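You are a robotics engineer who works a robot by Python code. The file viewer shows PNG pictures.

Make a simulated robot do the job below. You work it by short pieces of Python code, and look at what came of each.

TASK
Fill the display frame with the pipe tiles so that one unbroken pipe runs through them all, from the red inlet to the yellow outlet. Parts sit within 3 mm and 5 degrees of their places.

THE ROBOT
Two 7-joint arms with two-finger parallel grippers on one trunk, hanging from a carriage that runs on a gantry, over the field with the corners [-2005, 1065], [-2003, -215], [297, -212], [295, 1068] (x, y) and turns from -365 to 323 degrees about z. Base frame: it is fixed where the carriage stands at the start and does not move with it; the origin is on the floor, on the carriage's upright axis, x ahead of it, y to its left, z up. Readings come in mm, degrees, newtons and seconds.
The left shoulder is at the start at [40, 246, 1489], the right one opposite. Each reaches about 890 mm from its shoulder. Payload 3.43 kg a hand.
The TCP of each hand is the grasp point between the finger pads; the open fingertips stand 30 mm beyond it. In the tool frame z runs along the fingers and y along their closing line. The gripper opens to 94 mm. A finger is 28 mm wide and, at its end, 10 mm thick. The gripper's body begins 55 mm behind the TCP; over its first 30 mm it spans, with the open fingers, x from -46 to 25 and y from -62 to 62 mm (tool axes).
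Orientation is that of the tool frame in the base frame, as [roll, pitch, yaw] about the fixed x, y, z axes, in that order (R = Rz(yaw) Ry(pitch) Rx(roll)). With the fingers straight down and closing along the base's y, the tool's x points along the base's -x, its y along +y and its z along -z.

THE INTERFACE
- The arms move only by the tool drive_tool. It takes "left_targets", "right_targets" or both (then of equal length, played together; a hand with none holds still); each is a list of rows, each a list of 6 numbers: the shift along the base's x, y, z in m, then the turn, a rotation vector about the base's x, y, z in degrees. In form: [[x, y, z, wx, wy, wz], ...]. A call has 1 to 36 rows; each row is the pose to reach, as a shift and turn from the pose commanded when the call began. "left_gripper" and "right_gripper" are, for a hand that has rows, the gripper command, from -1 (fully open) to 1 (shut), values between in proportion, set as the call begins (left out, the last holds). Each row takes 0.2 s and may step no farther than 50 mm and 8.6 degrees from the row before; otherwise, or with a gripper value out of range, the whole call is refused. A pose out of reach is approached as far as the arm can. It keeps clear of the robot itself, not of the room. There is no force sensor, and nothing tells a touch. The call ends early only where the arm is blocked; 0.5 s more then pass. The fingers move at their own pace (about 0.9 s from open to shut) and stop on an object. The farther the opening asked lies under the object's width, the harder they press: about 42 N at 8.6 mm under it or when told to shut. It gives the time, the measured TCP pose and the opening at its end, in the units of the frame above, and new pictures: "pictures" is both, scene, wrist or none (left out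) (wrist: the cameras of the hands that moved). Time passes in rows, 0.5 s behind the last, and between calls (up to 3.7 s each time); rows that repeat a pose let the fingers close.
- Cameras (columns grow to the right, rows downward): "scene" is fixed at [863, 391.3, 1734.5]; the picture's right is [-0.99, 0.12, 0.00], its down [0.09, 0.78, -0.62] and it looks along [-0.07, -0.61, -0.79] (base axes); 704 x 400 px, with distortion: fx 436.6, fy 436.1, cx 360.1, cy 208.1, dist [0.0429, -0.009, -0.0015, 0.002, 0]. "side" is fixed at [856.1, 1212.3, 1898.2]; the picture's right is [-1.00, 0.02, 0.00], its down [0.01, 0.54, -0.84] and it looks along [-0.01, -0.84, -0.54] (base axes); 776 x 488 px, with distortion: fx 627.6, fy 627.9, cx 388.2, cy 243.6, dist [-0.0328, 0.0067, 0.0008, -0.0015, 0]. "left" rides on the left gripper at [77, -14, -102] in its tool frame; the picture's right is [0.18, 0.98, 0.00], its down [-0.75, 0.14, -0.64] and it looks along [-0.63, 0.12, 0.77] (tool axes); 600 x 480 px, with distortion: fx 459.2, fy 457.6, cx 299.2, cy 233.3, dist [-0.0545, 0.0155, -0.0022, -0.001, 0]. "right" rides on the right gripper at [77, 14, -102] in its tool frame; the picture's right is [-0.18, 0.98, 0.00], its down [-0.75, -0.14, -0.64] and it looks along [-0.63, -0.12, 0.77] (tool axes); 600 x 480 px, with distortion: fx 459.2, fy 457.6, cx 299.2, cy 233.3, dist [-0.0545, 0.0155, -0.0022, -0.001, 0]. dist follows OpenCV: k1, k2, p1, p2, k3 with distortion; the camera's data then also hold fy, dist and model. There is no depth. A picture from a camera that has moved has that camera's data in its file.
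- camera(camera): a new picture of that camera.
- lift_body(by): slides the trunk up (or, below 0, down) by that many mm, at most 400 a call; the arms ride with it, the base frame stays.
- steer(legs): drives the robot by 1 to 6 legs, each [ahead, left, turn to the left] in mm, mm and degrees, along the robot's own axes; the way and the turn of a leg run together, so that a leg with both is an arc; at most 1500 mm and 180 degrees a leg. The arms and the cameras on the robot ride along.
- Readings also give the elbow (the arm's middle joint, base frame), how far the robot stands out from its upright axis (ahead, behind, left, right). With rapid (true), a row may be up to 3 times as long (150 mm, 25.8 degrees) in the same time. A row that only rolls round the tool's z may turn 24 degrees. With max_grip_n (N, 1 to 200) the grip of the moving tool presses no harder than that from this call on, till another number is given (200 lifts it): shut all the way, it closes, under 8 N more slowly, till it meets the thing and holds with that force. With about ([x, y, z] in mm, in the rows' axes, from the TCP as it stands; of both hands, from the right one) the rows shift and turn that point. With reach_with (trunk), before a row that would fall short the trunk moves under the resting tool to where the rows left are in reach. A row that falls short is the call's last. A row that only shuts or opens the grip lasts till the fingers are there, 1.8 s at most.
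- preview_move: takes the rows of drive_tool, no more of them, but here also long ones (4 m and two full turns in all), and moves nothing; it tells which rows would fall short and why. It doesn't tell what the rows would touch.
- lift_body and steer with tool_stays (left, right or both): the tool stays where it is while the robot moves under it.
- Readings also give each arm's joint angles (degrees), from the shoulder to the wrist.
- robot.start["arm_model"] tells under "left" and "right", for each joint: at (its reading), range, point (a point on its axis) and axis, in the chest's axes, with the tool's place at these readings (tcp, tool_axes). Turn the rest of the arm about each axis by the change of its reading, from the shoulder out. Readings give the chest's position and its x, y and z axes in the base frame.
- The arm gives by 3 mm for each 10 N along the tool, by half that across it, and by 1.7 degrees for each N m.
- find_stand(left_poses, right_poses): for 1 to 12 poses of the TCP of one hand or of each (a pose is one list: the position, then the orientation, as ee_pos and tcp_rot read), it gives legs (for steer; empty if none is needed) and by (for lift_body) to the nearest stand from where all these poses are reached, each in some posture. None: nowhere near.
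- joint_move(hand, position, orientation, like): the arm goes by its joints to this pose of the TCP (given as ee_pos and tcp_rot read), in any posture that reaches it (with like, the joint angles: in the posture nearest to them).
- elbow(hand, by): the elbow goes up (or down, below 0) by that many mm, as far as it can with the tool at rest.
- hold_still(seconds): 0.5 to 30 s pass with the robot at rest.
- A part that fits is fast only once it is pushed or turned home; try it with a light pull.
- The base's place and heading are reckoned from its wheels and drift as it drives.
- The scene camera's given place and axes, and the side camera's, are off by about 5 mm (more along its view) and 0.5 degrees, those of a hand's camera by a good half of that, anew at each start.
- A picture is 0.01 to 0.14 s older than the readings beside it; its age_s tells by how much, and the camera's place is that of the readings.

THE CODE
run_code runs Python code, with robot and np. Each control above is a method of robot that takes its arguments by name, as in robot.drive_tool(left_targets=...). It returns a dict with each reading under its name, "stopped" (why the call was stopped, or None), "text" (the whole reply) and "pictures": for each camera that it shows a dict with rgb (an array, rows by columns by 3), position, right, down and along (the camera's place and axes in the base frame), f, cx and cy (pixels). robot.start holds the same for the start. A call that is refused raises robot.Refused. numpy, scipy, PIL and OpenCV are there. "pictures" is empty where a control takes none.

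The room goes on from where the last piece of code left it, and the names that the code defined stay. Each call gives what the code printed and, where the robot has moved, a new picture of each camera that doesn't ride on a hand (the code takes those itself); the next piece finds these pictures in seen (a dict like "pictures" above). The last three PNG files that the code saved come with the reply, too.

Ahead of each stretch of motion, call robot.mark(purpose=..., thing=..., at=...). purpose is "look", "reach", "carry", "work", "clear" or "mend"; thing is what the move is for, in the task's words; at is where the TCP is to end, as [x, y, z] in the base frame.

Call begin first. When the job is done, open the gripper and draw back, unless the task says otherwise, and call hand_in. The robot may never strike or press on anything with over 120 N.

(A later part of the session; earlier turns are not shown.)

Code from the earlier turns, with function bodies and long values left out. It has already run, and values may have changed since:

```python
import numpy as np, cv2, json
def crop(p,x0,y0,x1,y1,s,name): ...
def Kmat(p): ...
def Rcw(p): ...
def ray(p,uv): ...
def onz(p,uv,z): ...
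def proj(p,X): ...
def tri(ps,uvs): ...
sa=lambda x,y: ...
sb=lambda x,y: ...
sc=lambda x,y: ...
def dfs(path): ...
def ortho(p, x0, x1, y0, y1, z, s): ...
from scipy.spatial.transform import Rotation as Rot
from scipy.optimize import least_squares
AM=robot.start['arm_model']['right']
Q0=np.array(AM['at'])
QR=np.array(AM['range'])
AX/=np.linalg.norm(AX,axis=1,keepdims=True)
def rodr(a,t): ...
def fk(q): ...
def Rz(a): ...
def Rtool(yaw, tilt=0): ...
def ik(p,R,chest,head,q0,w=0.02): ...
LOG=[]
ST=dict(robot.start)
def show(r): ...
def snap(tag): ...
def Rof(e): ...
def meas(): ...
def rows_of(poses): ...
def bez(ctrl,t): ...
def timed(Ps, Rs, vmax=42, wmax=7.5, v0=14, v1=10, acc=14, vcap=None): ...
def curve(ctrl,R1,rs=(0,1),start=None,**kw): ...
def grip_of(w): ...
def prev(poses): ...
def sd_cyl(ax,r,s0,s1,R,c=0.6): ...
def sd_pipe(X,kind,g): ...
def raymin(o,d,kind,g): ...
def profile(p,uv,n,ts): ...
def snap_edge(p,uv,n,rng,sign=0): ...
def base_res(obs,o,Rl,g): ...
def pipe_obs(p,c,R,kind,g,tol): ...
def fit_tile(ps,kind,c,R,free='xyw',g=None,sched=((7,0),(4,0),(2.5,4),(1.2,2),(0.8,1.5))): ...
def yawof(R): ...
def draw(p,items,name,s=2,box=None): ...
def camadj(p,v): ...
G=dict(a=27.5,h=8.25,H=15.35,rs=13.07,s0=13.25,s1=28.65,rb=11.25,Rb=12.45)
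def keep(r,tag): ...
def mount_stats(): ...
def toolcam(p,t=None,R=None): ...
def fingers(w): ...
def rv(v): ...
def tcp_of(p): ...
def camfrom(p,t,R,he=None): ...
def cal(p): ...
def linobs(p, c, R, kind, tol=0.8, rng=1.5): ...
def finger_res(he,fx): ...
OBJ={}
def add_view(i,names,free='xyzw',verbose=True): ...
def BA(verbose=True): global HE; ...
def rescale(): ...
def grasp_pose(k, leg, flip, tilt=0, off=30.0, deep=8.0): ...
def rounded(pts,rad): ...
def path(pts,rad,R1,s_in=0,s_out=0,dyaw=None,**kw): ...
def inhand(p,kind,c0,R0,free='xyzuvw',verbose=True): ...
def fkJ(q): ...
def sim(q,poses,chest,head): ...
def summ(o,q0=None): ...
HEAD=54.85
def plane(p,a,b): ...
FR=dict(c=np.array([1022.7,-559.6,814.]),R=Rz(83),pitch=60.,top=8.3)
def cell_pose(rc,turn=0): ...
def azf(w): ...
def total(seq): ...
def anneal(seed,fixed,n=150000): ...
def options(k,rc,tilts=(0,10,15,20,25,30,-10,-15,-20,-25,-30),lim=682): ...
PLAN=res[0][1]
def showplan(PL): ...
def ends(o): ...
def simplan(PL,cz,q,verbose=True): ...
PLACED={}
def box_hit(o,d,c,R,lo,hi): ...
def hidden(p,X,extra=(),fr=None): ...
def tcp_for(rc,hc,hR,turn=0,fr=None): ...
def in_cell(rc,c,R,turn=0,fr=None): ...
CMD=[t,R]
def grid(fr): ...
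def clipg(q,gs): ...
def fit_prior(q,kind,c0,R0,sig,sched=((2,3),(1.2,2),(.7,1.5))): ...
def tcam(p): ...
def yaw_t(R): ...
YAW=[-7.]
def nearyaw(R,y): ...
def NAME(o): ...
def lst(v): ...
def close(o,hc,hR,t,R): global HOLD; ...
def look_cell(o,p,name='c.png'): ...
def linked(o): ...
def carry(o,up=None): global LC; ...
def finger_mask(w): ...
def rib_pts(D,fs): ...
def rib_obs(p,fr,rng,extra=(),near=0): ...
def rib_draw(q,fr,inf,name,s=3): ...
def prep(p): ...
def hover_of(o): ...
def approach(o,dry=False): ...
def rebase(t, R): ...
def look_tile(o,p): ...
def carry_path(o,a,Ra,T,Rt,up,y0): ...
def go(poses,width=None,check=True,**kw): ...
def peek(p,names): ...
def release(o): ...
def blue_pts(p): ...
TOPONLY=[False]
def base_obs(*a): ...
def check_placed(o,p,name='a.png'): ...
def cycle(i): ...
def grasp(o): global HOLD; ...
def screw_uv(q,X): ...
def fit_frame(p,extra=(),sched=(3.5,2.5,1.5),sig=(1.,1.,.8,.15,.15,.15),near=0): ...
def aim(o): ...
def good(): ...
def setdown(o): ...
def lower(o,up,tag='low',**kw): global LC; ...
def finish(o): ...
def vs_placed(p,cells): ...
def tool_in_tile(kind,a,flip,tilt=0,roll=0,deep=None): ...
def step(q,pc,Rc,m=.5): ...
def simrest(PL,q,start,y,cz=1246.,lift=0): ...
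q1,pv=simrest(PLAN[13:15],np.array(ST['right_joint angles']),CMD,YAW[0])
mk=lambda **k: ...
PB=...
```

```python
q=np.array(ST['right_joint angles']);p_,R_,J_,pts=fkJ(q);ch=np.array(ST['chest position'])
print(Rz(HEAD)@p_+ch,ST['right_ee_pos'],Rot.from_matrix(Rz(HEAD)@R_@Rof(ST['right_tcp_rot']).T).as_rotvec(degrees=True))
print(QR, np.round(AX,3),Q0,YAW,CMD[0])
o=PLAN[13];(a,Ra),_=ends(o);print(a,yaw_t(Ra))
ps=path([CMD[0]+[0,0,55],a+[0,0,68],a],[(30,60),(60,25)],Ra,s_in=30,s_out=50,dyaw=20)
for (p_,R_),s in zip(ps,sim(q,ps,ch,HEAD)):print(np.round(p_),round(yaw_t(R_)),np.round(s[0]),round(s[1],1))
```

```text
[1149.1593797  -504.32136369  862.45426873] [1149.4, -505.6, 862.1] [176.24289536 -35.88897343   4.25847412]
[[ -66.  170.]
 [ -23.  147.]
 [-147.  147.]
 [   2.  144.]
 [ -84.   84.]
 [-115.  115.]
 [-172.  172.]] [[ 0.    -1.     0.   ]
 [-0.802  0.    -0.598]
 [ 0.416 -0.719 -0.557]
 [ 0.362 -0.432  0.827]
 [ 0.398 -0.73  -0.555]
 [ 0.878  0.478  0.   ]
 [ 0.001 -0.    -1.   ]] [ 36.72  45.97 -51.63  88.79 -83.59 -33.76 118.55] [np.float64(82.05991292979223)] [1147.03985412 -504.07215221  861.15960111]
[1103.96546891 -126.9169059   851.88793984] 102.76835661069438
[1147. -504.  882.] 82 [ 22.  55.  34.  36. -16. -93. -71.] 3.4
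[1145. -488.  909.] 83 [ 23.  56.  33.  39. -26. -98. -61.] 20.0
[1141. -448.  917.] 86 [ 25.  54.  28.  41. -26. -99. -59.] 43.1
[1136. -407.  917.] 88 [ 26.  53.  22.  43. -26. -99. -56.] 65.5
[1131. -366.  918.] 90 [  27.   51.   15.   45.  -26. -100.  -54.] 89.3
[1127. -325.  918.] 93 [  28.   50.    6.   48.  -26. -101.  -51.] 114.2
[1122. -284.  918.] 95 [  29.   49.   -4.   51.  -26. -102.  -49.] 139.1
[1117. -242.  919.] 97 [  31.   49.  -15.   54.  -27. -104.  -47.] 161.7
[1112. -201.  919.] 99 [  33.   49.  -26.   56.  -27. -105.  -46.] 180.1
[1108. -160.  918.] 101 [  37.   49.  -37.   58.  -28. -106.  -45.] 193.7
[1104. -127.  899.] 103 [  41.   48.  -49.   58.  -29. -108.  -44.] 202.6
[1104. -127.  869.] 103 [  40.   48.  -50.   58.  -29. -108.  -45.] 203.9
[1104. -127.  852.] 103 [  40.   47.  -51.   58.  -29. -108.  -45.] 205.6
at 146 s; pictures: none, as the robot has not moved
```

```python
R0=np.array(AM['tool_axes']).T
q1,pv=simrest(PLAN[13:15],np.array(ST['right_joint angles']),CMD,YAW[0])
for lift in(90,120,150):print('lift',lift);simrest(PB,q1,pv[:2],pv[2],lift=lift)
```

```text
to S3 13 end [32, 22, 33, 64, -15, -94, -72] err 0.1 maxstep 8 J2max 54 J4min 39 J7 -74..-72 elbow z 998 [ 740. -251.  998.]
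      (2, 0) 15 end [15, 48, 73, 45, -16, -87, -90] err 0.1 maxstep 6 J2max 48 J4min 45 J7 -90..-72 elbow z 998 [ 774. -425. 1050.]
  to S1 13 end [23, 19, 43, 77, -10, -107, -116] err 2.3 maxstep 11 J2max 48 J4min 48 J7 -116..-90 elbow z 968 [ 707. -274.  968.]
      (2, 1) 12 end [13, 39, 68, 61, 5, -102, -106] err 7.9 maxstep 7 J2max 40 J4min 61 J7 -118..-106 elbow z 970 [ 746. -400. 1008.]
lift 90
  to E7 18 end [27, 9, 9, 65, 55, -95, 10] err 0.1 maxstep 9 J2max 36 J4min 65 J7 -105..12 elbow z 1039 [ 666. -205. 1052.]
      (0, 3) 19 end [-2, 21, 88, 77, 22, -99, -47] err 0.2 maxstep 8 J2max 22 J4min 68 J7 -47..14 elbow z 1012 [ 633. -414. 1031.]
  to S2 15 end [-19, -3, 22, 119, 21, -101, 15] err 0.1 maxstep 8 J2max 21 J4min 80 J7 -46..18 elbow z 1001 [ 464. -380. 1006.]
      (0, 4) 15 end [-3, 14, 91, 86, 15, -101, -43] err 0.6 maxstep 9 J2max 15 J4min 86 J7 -43..17 elbow z 999 [ 598. -398. 1015.]
  to S5 16 end [-21, 8, 7, 117, 9, -80, 26] err 0.3 maxstep 10 J2max 14 J4min 89 J7 -43..26 elbow z 996 [ 505. -421. 1012.]
      (0, 1) 18 end [9, 32, 96, 59, 4, -73, -39] err 0.3 maxstep 10 J2max 32 J4min 59 J7 -39..25 elbow z 998 [ 708. -406. 1069.]
lift 120
  to E7 18 end [29, 5, 15, 59, 54, -87, 7] err 0.1 maxstep 9 J2max 36 J4min 59 J7 -105..7 elbow z 1066 [ 657. -188. 1085.]
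      (0, 3) 19 end [0, 23, 85, 69, 42, -93, -65] err 0.1 maxstep 9 J2max 24 J4min 63 J7 -65..10 elbow z 1051 [ 651. -410. 1067.]
  to S2 15 end [-18, 2, 14, 113, 48, -98, -3] err 0.1 maxstep 9 J2max 23 J4min 72 J7 -64..4 elbow z 1035 [ 487. -391. 1035.]
      (0, 4) 15 end [-3, 16, 86, 79, 43, -97, -66] err 0.1 maxstep 8 J2max 17 J4min 79 J7 -66..4 elbow z 1038 [ 611. -403. 1050.]
  to S5 16 end [-16, -4, 8, 111, 39, -73, -12] err 0.3 maxstep 9 J2max 16 J4min 82 J7 -65..-10 elbow z 1030 [ 463. -359. 1033.]
      (0, 1) 18 end [13, 35, 100, 51, 16, -66, -54] err 0.3 maxstep 11 J2max 35 J4min 51 J7 -56..-6 elbow z 1028 [ 727. -398. 1111.]
lift 150
  to E7 18 end [31, 3, 22, 53, 51, -79, 6] err 0.1 maxstep 8 J2max 36 J4min 53 J7 -105..6 elbow z 1094 [ 654. -173. 1121.]
      (0, 3) 19 end [2, 23, 89, 64, 37, -87, -63] err 0.1 maxstep 9 J2max 23 J4min 57 J7 -63..5 elbow z 1073 [ 658. -401. 1098.]
  to S2 15 end [-16, -3, 17, 107, 48, -92, -8] err 0.1 maxstep 9 J2max 23 J4min 68 J7 -63..-1 elbow z 1062 [ 473. -364. 1062.]
      (0, 4) 15 end [0, 16, 89, 74, 38, -91, -65] err 0.1 maxstep 8 J2max 16 J4min 74 J7 -65..-0 elbow z 1064 [ 619. -390. 1080.]
  to S5 16 end [-12, -15, 17, 106, 37, -65, -23] err 0.3 maxstep 11 J2max 16 J4min 78 J7 -64..-23 elbow z 1057 [ 431. -307. 1067.]
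      (0, 1) 18 end [12, 36, 102, 44, 12, -61, -51] err 0.4 maxstep 12 J2max 36 J4min 44 J7 -53..-23 elbow z 1061 [ 726. -410. 1144.]
at 146 s; pictures: none, as the robot has not moved
```

```python
o=PLAN[13]
if release(PLAN[12]) and approach(o):
    peek(LOG[-1],[k for k in OBJ if k!=o['tile']]);print('elbow',ST['right_elbow'])
    if grasp(o) and carry(o,44):print('aim',aim(o));vs_placed(LOG[-1],[(1,0),(3,0)])
```

```text
> rows 1 t 146.4 pos [1150.3, -505.8, 861.5] err [ 3.3 -1.7  0.3] [-0.2  0.1 -0. ] w 36.8 q [23, 54, 32, 33, -12, -90, -73]
released: in cell [-0.99 -0.67 -0.18] [ 0.12 -0.3  -0.17] n 96 0.14 frame [ 0.4 -0.1  0.7] 20 0.16
whole: every row is in reach
 > rows 12 t 149.3 pos [1100.8, -128.1, 899.2] err [3.1 0.2 1.8] [-0.   0.2 -0.1] w 36.8 q [34, 22, 34, 69, -18, -101, -70]
S3 seen [1104.8 -113.3  812.8] 102.9 moved [ 0.6  0.2 -0.8] 222 0.16
act-cmd [ 3.2 -0.6  1.3]
elbow [743.3, -242.7, 1002.5]
 > rows 3 t 150.2 pos [1106.1, -126.3, 850.6] err [ 1.5  0.4 -0.5] [-0.   0.2 -0.2] w 36.8 q [32, 23, 33, 63, -18, -94, -70]
tool off in tile (along sleeve, across, up) [ 1.1   0.18 -0.74] moved [0.4 0.3 0.1 0.1 0.  0. ] 217 0.12 act-cmd [ 0.8 -0.8 -0.9]
 > rows 1 t 150.9 pos [1104.5, -127.1, 851.0] err [-0.1 -0.4 -0.1] [-0.   0.2 -0.2] w 25.1 q [32, 23, 33, 63, -18, -94, -70]
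held [-14.32   1.88  38.3 ] vs expected [-0.17 -0.22  0.73 -0.13  0.03  0.34] 125 0.12
 > rows 14 t 154.2 pos [1138.9, -554.0, 904.0] err [ 1.4  0.7 -2. ] [-0.4 -0.3  0. ] w 25.1 q [16, 49, 74, 50, -21, -93, -86]
in cell [-0.4  -1.65 41.95] [-0.35  0.25  0.08] | frame [-1.1  0.2  0. ] 82.05 9 0.24 | slip [-0.1 -0.1  0.3 -0.  -0.   0.1] 76 0.1 | act-cmd [ 0.4 -0.3 -2. ]
aim (array([-0.30254984,  0.        ]), np.True_)
(1, 0) seen shifted (frame axes) [-0.93 -0.42  0.11] 106 0.16
(3, 0) seen shifted (frame axes) [0.29 0.03 0.03] 20 0.12
at 154 s; pictures: scene, side, a.png, b.png, c.png
```

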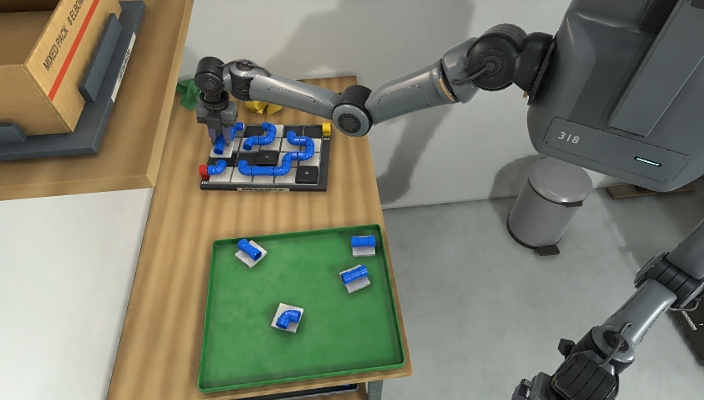

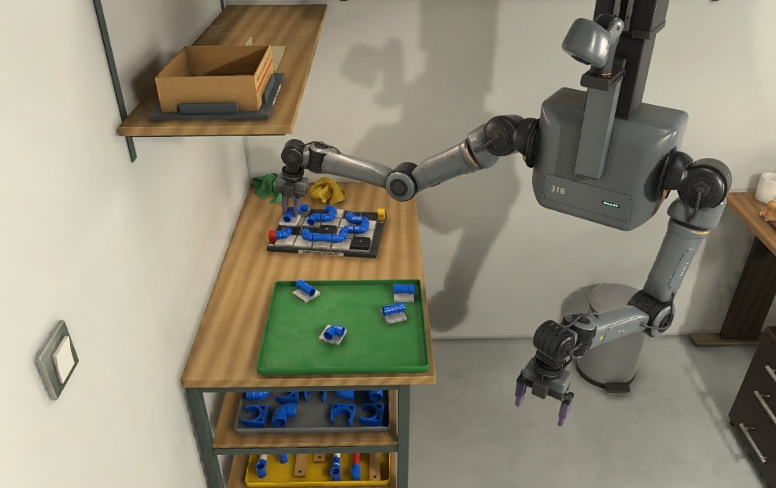

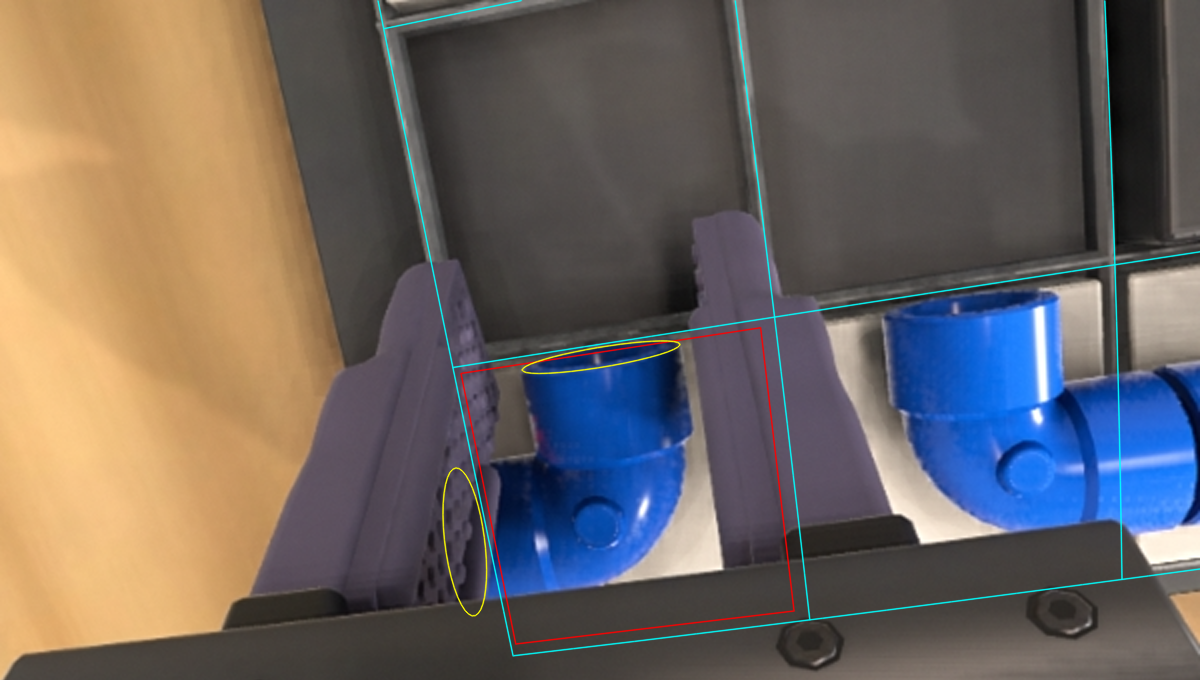

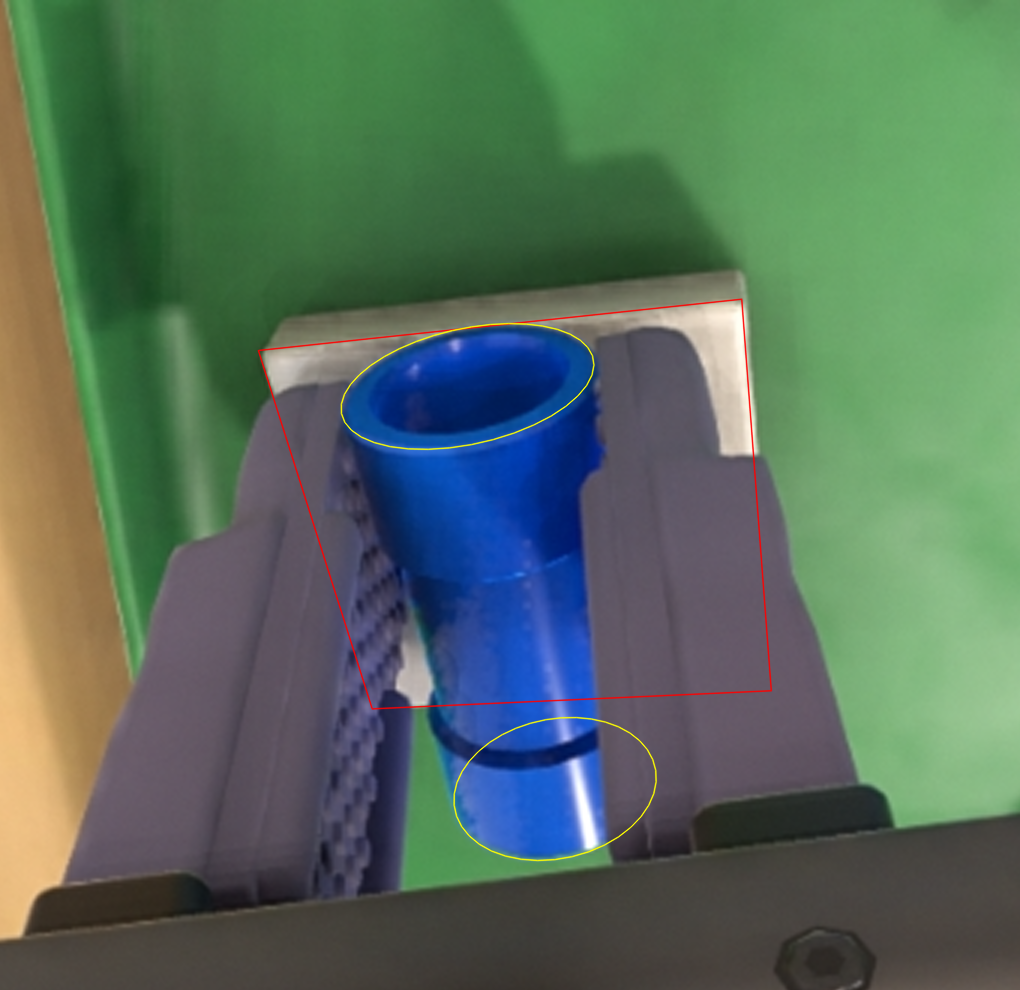

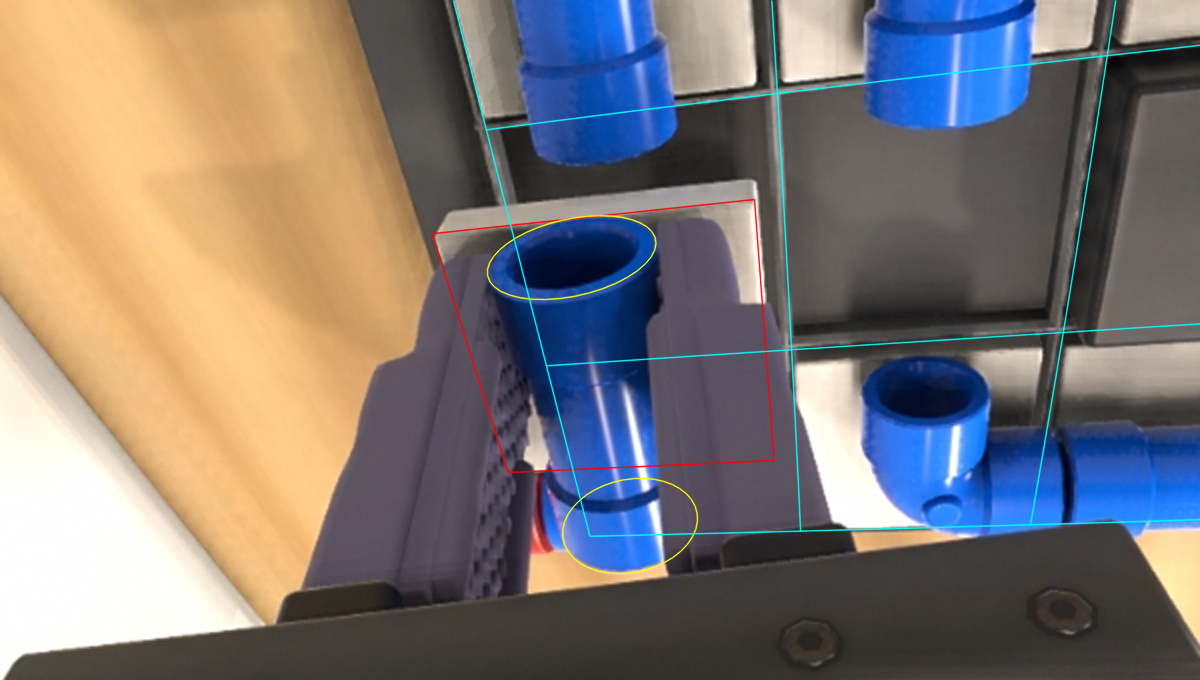

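```python
_ff=fit_frame
def fit_frame(p,extra=(),**kw):
    fr,inf=_ff(p,extra,**kw)
    if inf['n']>=45:return fr,inf
    sh=[inf['x'][:3],np.zeros(3)];w=[(inf['n']/25 if inf['n']>=12 else .1)*(1 if inf['rms']<.35 else .3),.4];used=[]
    for rc,(kind,c,R) in PLACED.items():
        cam=Rcw(p)@(c-p['position'])
        if cam[2]<50 or abs(cam[0])>.62*cam[2] or not -.58*cam[2]<cam[1]<.12*cam[2]:continue
        if extra and box_hit(p['position'],((c-p['position'])/np.linalg.norm(c-p['position']))[None],*extra[0][1:],np.array([-38,-38,-9]),np.array([38,38,28]))[0]:continue
        TOPONLY[0]=True
        try:c2,R2,x,n,rms=fit_prior(p,kind,c,R,[1.5,1.5,.5,.2,.2,.5],sched=((1.5,2.5),(1,2),(.6,1.5)))
        finally:TOPONLY[0]=False
        if n>70 and rms<.22:sh.append(x[:3]);w.append(min(n,160)/160);used.append((rc,np.round(FR['R'].T@x[:3],1).tolist()))
    s=np.average(sh,axis=0,weights=w);print('   landmarks',used,'ribs',np.round(FR['R'].T@inf['x'][:3],1),inf['n'],'->',np.round(FR['R'].T@s,2))
    inf=dict(inf,n=inf['n']+12*len(used),x=np.r_[s,0,0,0],rms=min(inf['rms'],.3) if used else inf['rms'])
    return dict(FR,c=FR['c']+s),inf
o=PLAN[13];LC=look_cell(o,LOG[-1])
if good() and abs(LC['d'][0]-aim(o)[0][0])<1.3: lower(o,19,'mid')
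```

```text
landmarks [((3, 1), [-0.5, -0.4, -0.3]), ((1, 0), [-0.9, -0.4, 0.1])] ribs [ 0.  1. -0.] 9 -> [-0.52 -0.24 -0.04]
in cell [ 0.12 -0.36 41.97] [-0.33  0.25  0.06] | frame [ 0.2 -0.5 -0. ] 82.07 33 0.24 | slip [-0.1 -0.1  0.3 -0.  -0.   0.1] 76 0.1 | act-cmd [ 0.4 -0.3 -2. ]
 > rows 3 t 155.1 pos [1136.6, -555.2, 882.6] err [-1.   0.1  1.6] [-0.3 -0.2  0. ] w 25.1 q [14, 48, 74, 48, -21, -90, -86]
   landmarks [((1, 0), [-0.6, -0.7, 0.6])] ribs [0. 0. 0.] 0 -> [-0.3  -0.4   0.31]
in cell [-0.08  1.41 20.12] [-0.26  0.23  0.05] | frame [ 0.4 -0.4  0.3] 82.07 12 0.1 | slip [ 0.   0.1 -0.  -0.   0.  -0. ] 29 0.15 | act-cmd [-1.3  0.5  1.5]
at 155 s; pictures: scene, side, c.png
```

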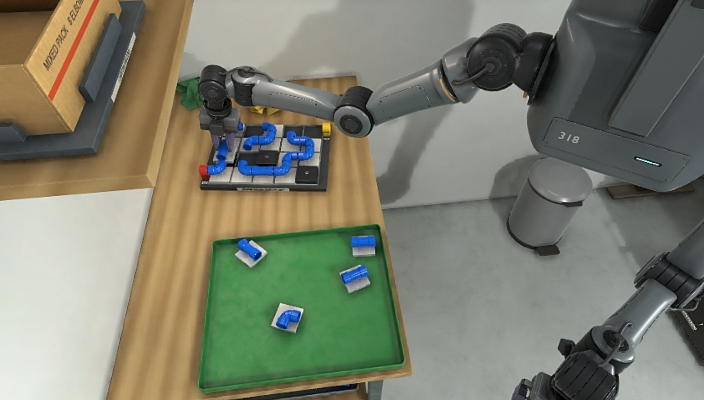

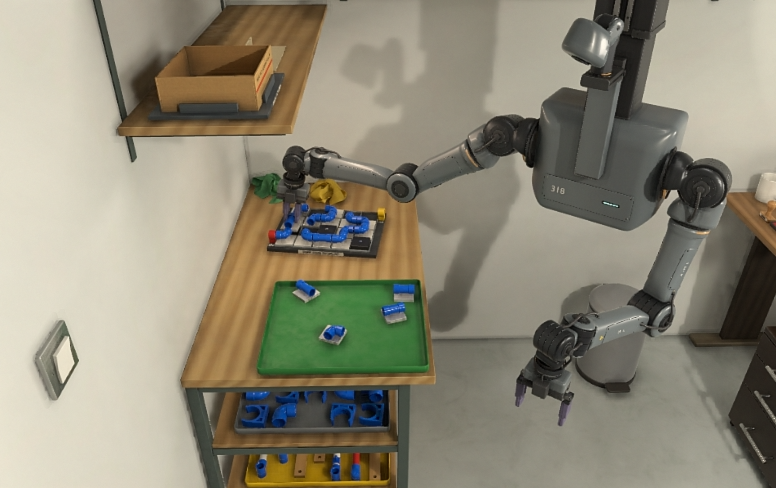

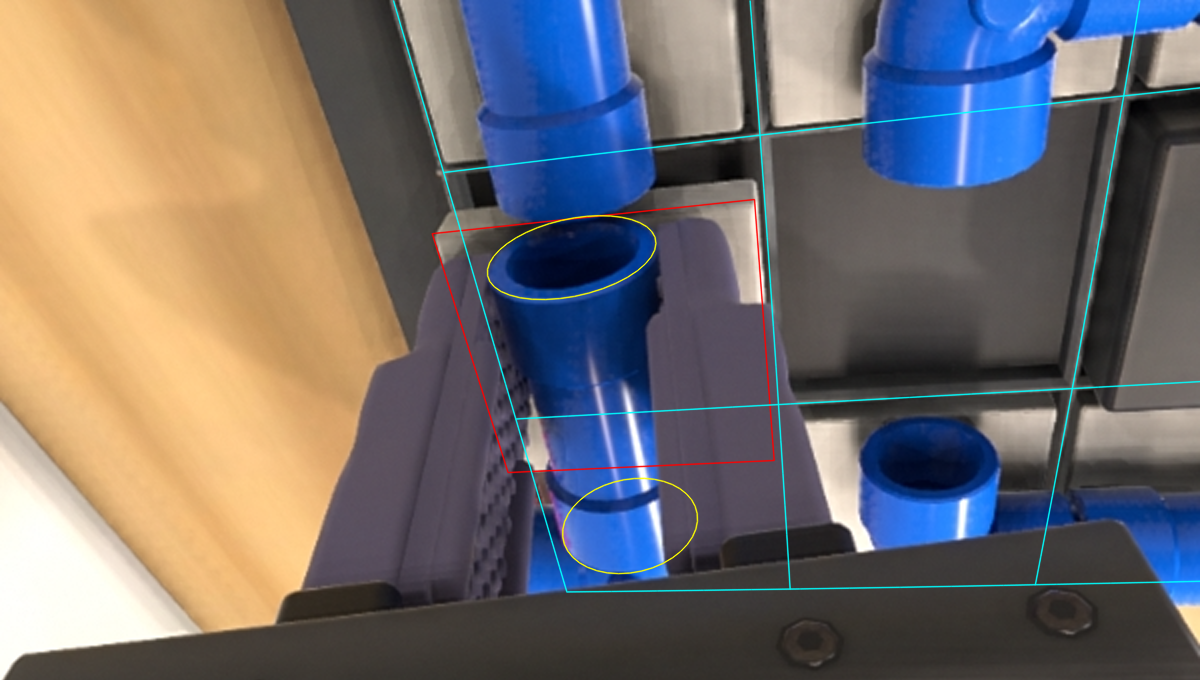

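```python
lower(PLAN[13],-1.,'seat')
```

```text
> rows 3 t 156.0 pos [1138.4, -555.0, 862.1] err [1.1 0.1 0.7] [-0.2 -0.3  0.1] w 25.1 q [14, 49, 73, 44, -20, -87, -86]
   landmarks [((1, 0), [-0.7, 0.0, 0.1]), ((1, 1), [-0.4, -0.2, -0.1])] ribs [0. 0. 0.] 0 -> [-0.4  -0.06 -0.  ]
in cell [-0.27 -0.4   0.05] [-0.28  0.05  0.17] | frame [ 0.  -0.4 -0. ] 82.07 24 0.1 | slip [-0.6  0.6 -0.1  0.1  0.1 -0.1] 28 0.22 | act-cmd [ 0.4 -0.3  0.7]
at 156 s; pictures: scene, side, c.png
```

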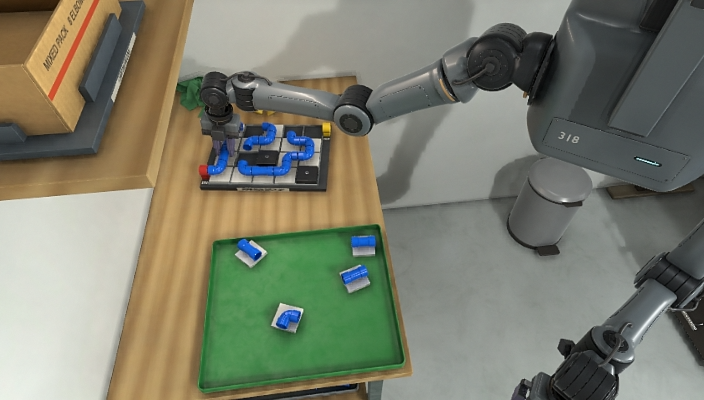

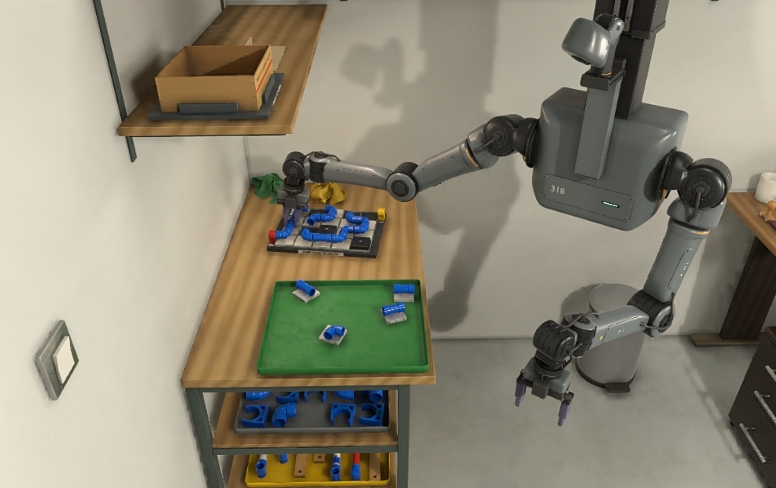

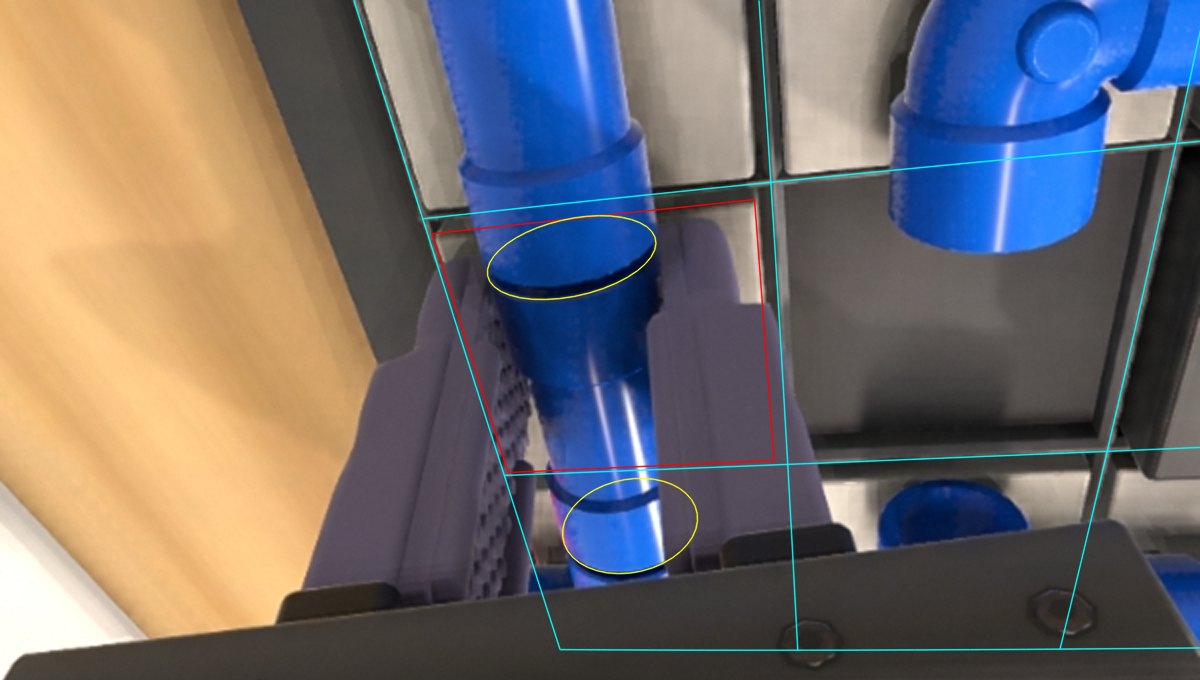

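```python
def approach(o,dry=False,rise=True):
    h,Ra=hover_of(o);(a,_),(b,Rb)=ends(o);y0=nearyaw(Ra,o['y0']);dy=y0-nearyaw(CMD[1],YAW[0])
    if rise:
        z=CMD[1][:,2];l0=CMD[0]-z*(55/-z[2]);mid=h-Ra[:,2]*((l0[2]+2-h[2])/-Ra[2,2])
        ps=path([l0,mid,h],[(30,60),(60,16)],Ra,s_in=34,s_out=10,dyaw=dy)
    else:ps=path([h-Ra[:,2]*28,h],[(70,18)],Ra,s_out=10,dyaw=dy)
    cp=carry_path(o,a,Ra,b,Rb,0,y0);allp=ps+[(a,Ra)]+cp
    if len(allp)>36:allp=ps[1:-1:2]+[ps[-1],(a,Ra)]+cp[1:-1:2]+[cp[-1]]
    t=prev(allp[:36]);print('whole:',t)
    if dry or 'every row' not in t:return False
    robot.mark(purpose='reach',thing=NAME(o),at=lst(a))
    r=go(ps,pictures='wrist',check=False);YAW[0]=y0;print('elbow',ST['right_elbow'])
    return look_tile(o,keep(r,'hov'+o['tile']))
PLAN[15:]=PB
o=PLAN[14]
ok=release(PLAN[13])
if ok:
    robot.mark(purpose='clear',thing='straight pipe tile',at=lst(CMD[0]+[0,0,95]))
    r=robot.lift_body(by=95);ST.update(r);show(r);p=snap('raised');CMD[:]=tcp_of(p)
    if approach(o,rise=False) and grasp(o) and carry(o,44):print('aim',aim(o))
```

```text
> rows 1 t 157.1 pos [1138.9, -554.0, 861.0] err [ 1.6  1.1 -0.4] [-0.3 -0.4  0.1] w 37.3 q [14, 49, 73, 44, -20, -86, -86]
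   landmarks [((1, 0), [-0.3, -0.4, 0.1]), ((1, 1), [-0.1, -0.5, 0.2])] ribs [0. 0. 0.] 0 -> [-0.18 -0.32  0.11]
released: in cell [ 0.01 -0.1   0.72] [-0.02 -0.04  0.34] n 104 0.15 frame [ 0.3 -0.2  0.1] 24 0.1
stopped None | t 158.8 | right_ee_pos [1138.6 -555.2  955.6] | right_tcp_rot [-171.8   -0.3  -97.5] | right_width 37.3 | right_joint angles [ 14.2  48.5  72.9  44.5 -17.3 -86.6 -89.2] | right_elbow [ 774.  -424.5 1143.1] | robot x, y, heading [ 295.8 -205.4   54.6] | chest position [ 293.  -209.5 1340.2] | 
whole: every row is in reach
 > rows 11 t 161.5 pos [1054.4, -207.8, 897.7] err [-1.1  1.4  1.1] [-0.1 -0.1  0. ] w 37.3 q [24, 20, 48, 68, -36, -100, -94]
elbow [712.1, -276.4, 1063.1]
S1 seen [1063.8 -217.7  810.9] 134.1 moved [-0.8  0.8 -2.2] 208 0.12
act-cmd [-1.   1.7  0. ]
 > rows 3 t 162.5 pos [1055.2, -210.5, 849.2] err [ 0.5 -2.1  0.8] [-0.1  0.  -0. ] w 37.3 q [22, 22, 44, 60, -35, -91, -93]
tool off in tile (along sleeve, across, up) [-1.52  1.2  -0.54] moved [ 0.3 -0.2 -0.4 -0.1  0.1  0.2] 253 0.14 act-cmd [ 0.5 -2.2  0.7]
 > rows 1 t 163.2 pos [1055.2, -210.3, 849.0] err [ 0.5 -1.9  0.6] [-0.1  0.  -0. ] w 25.6 q [22, 22, 44, 60, -35, -91, -93]
held [11.39 -0.11 37.07] vs expected [-0.02 -0.12  0.08 -0.01 -0.   -0.18] 193 0.14
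 > rows 11 t 165.9 pos [1087.6, -519.5, 904.5] err [ 2.7  1.9 -0.4] [0.2 0.1 0.2] w 25.6 q [12, 40, 74, 52, -22, -93, -83]
   landmarks [] ribs [-0.6 -0.3 -0.2] 12 -> [-0.32 -0.15 -0.1 ]
in cell [ 2.61 -1.57 43.68] [ 0.15 -0.18  0.17] | frame [ 0.1 -0.3 -0.1] 82.07 12 0.1 | slip [ 0.2  0.1 -0.4 -0.   0.1 -0.1] 156 0.18 | act-cmd [ 2.1  1.9 -0.4]
aim (array([0.5, 0. ]), np.True_)
at 166 s; pictures: scene, side, a.png, b.png, c.png
```

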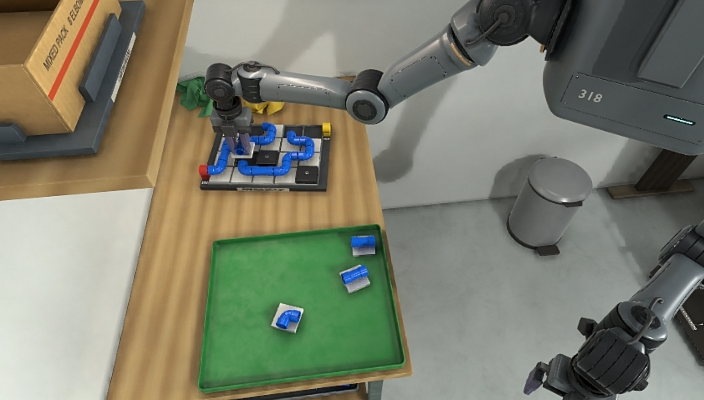

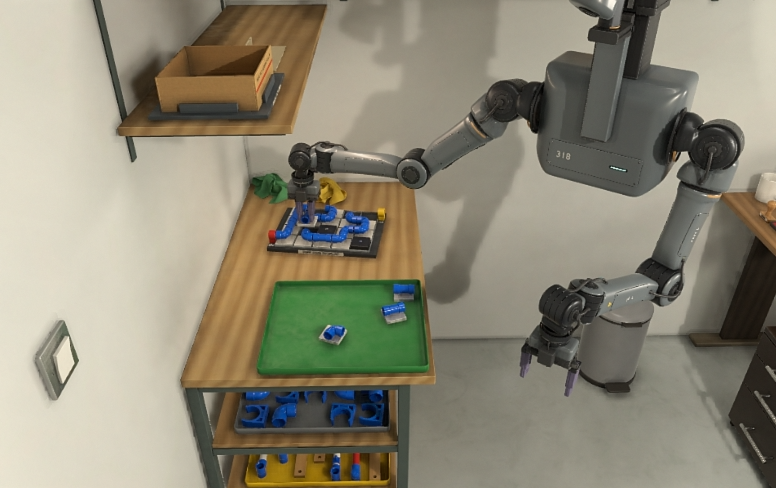

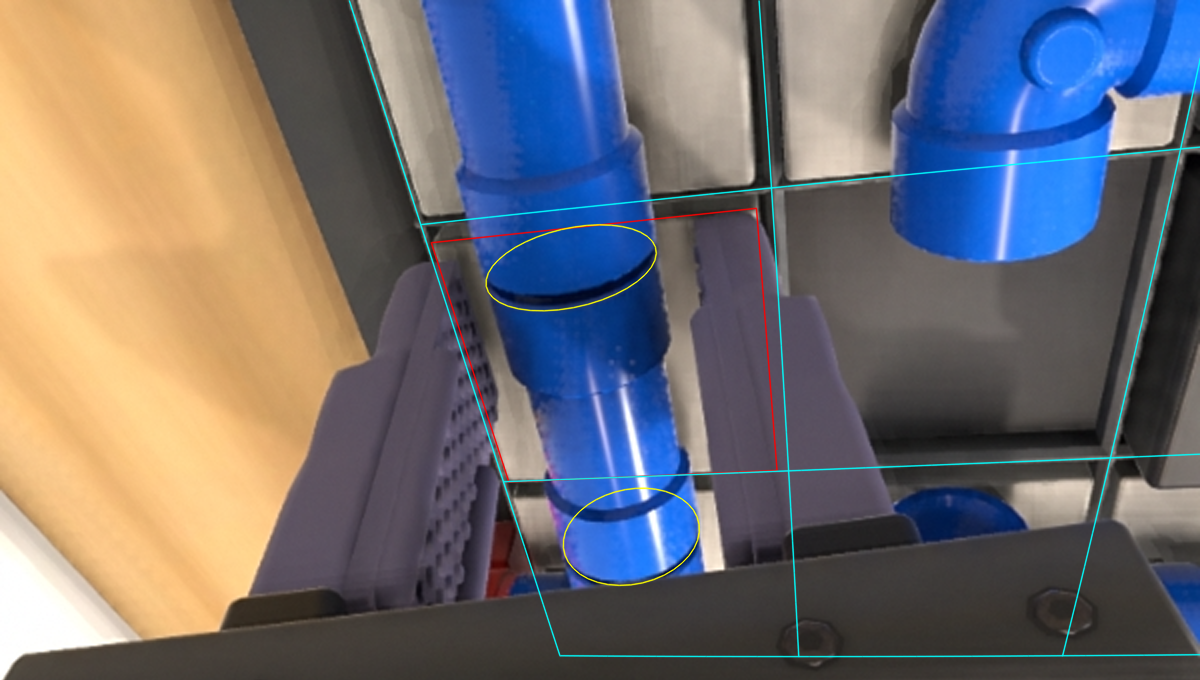

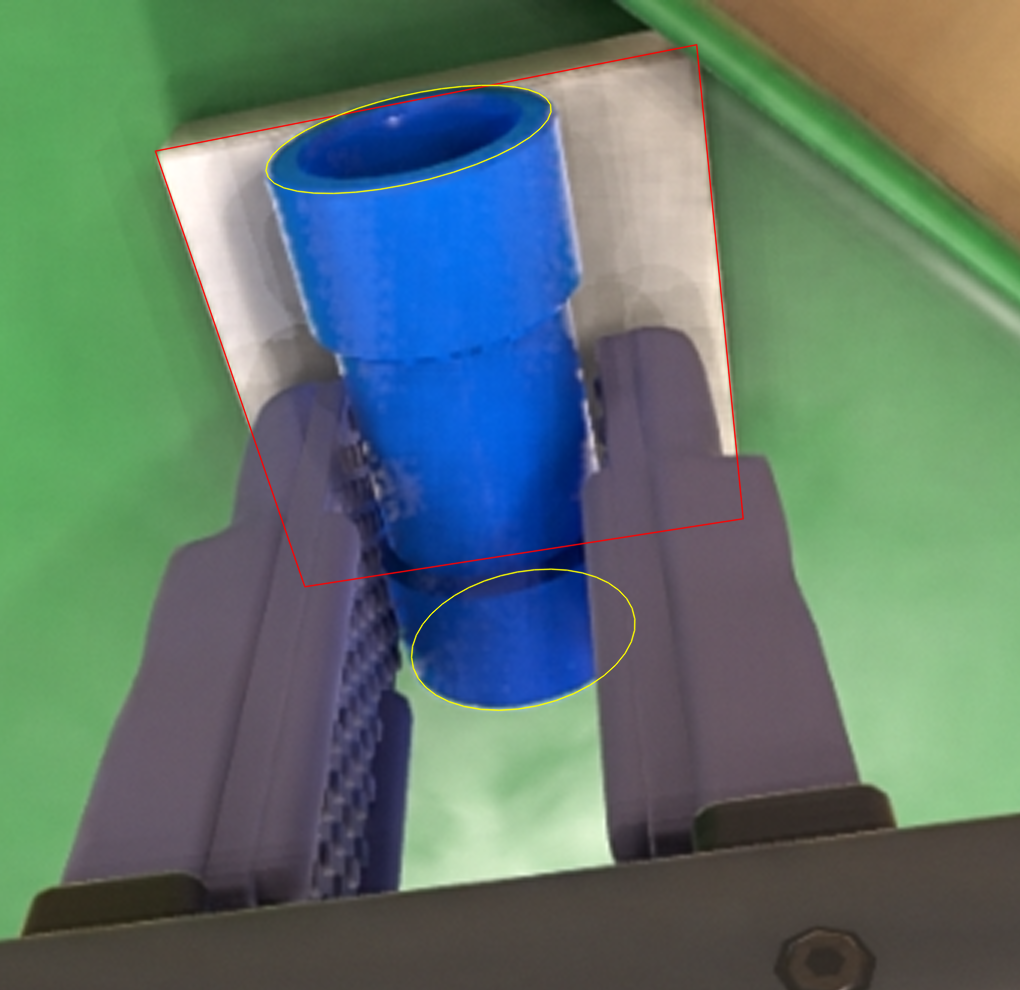

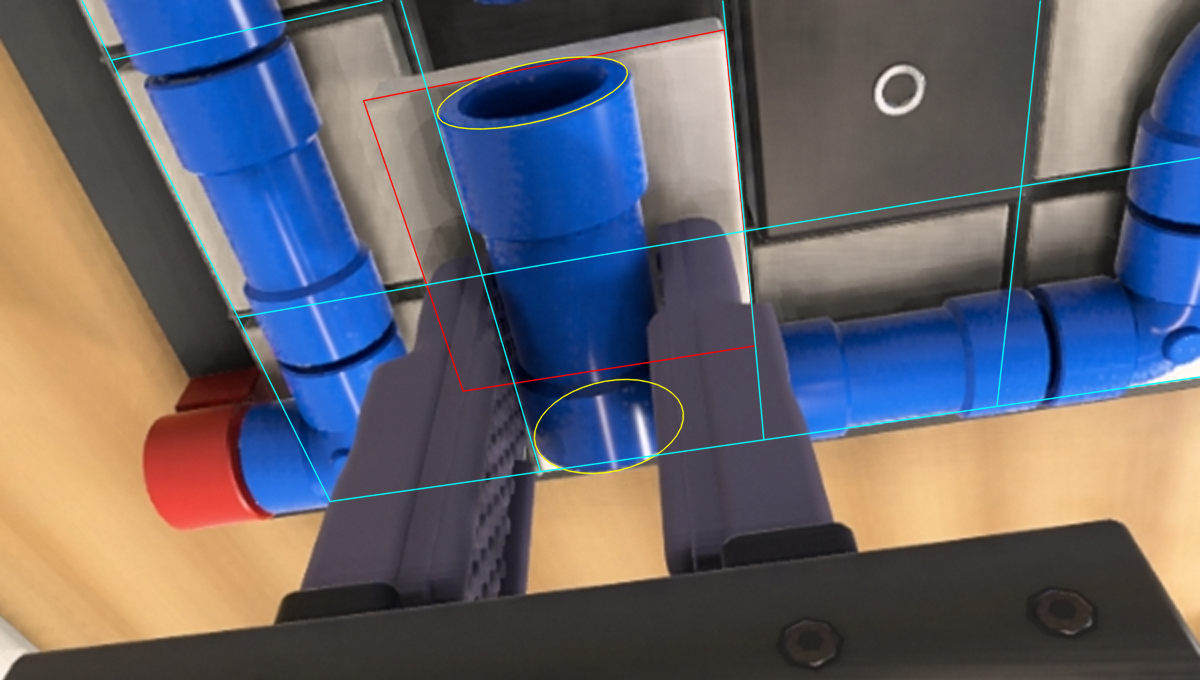

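```python
setdown(PLAN[14])
```

```text
> rows 2 t 166.6 pos [1084.1, -522.0, 890.0] err [-1.4 -1.  -0.8] [0.3 0.1 0.2] w 25.6 q [11, 40, 74, 50, -22, -91, -83]
   landmarks [] ribs [-0.   0.4  0.1] 12 -> [-0.02  0.22  0.03]
in cell [-0.3   1.07 28.71] [ 0.12 -0.39  0.26] | frame [-0.2  0.   0. ] 82.07 12 0.1 | slip [ 0.1  0.1 -0.4  0.1  0.1  0. ] 127 0.18 | act-cmd [-2.  -0.8 -1.1]
 > rows 4 t 167.8 pos [1087.3, -522.5, 862.5] err [ 3.  -1.2  2.5] [0.3 0.1 0.2] w 25.6 q [11, 41, 72, 43, -20, -86, -83]
   landmarks [] ribs [ 0.  -0.4 -0.1] 12 -> [ 0.01 -0.21 -0.04]
in cell [-0.84 -0.94  1.29] [ 0.13 -0.3   0.17] | frame [ 0.2 -0.  -0. ] 82.07 12 0.1 | slip [ 0.   0.1 -0.4  0.1  0.   0.1] 71 0.22 | act-cmd [ 1.6 -1.2  2.2]
at 168 s; pictures: scene, side, c.png
```

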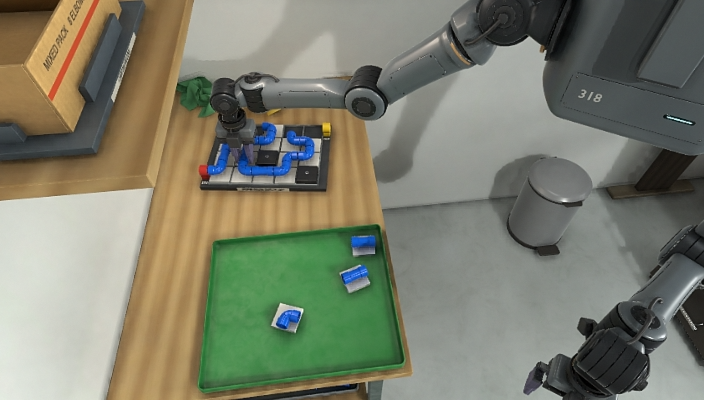

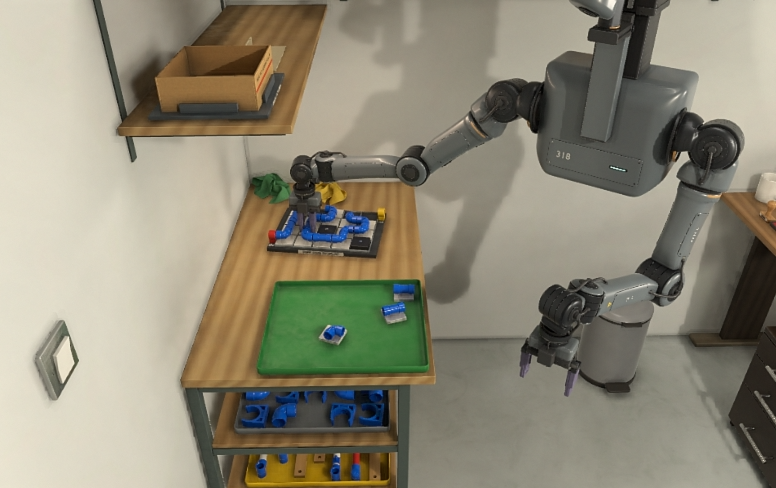

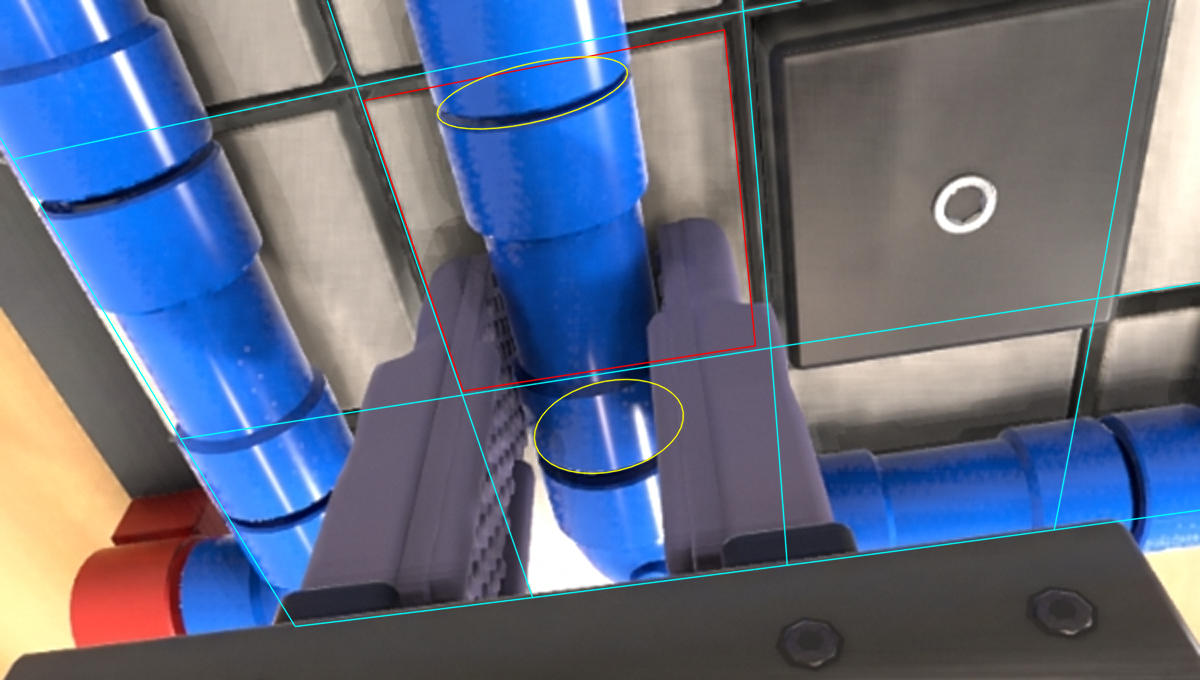

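```python
cycle(15);print(ST['right_elbow'])
```

```text
> rows 1 t 168.6 pos [1087.3, -522.2, 862.4] err [ 3.  -0.9  2.4] [0.  0.  0.1] w 36.4 q [10, 41, 72, 43, -20, -85, -83]
   landmarks [((2, 0), [-0.7, -1.8, -0.5])] ribs [-0.5 -0.5 -0.3] 12 -> [-0.43 -0.82 -0.27]
released: in cell [-0.41 -0.25  0.63] [ 0.07 -0.09  0.02] n 155 0.12 frame [ 0.8 -0.5 -0.3] 24 0.1
whole: right hand would fall short: row 12 (row 12: joint 5, 7 at its end (1 is at the shoulder); short by 69.0 mm and 2.0 degrees; another posture of the arm reaches the last pose; with reach_with the robot looks for a place from which the rows are in reach)
[747.2, -417.0, 1109.4]
at 169 s; pictures: scene, side, a.png
```

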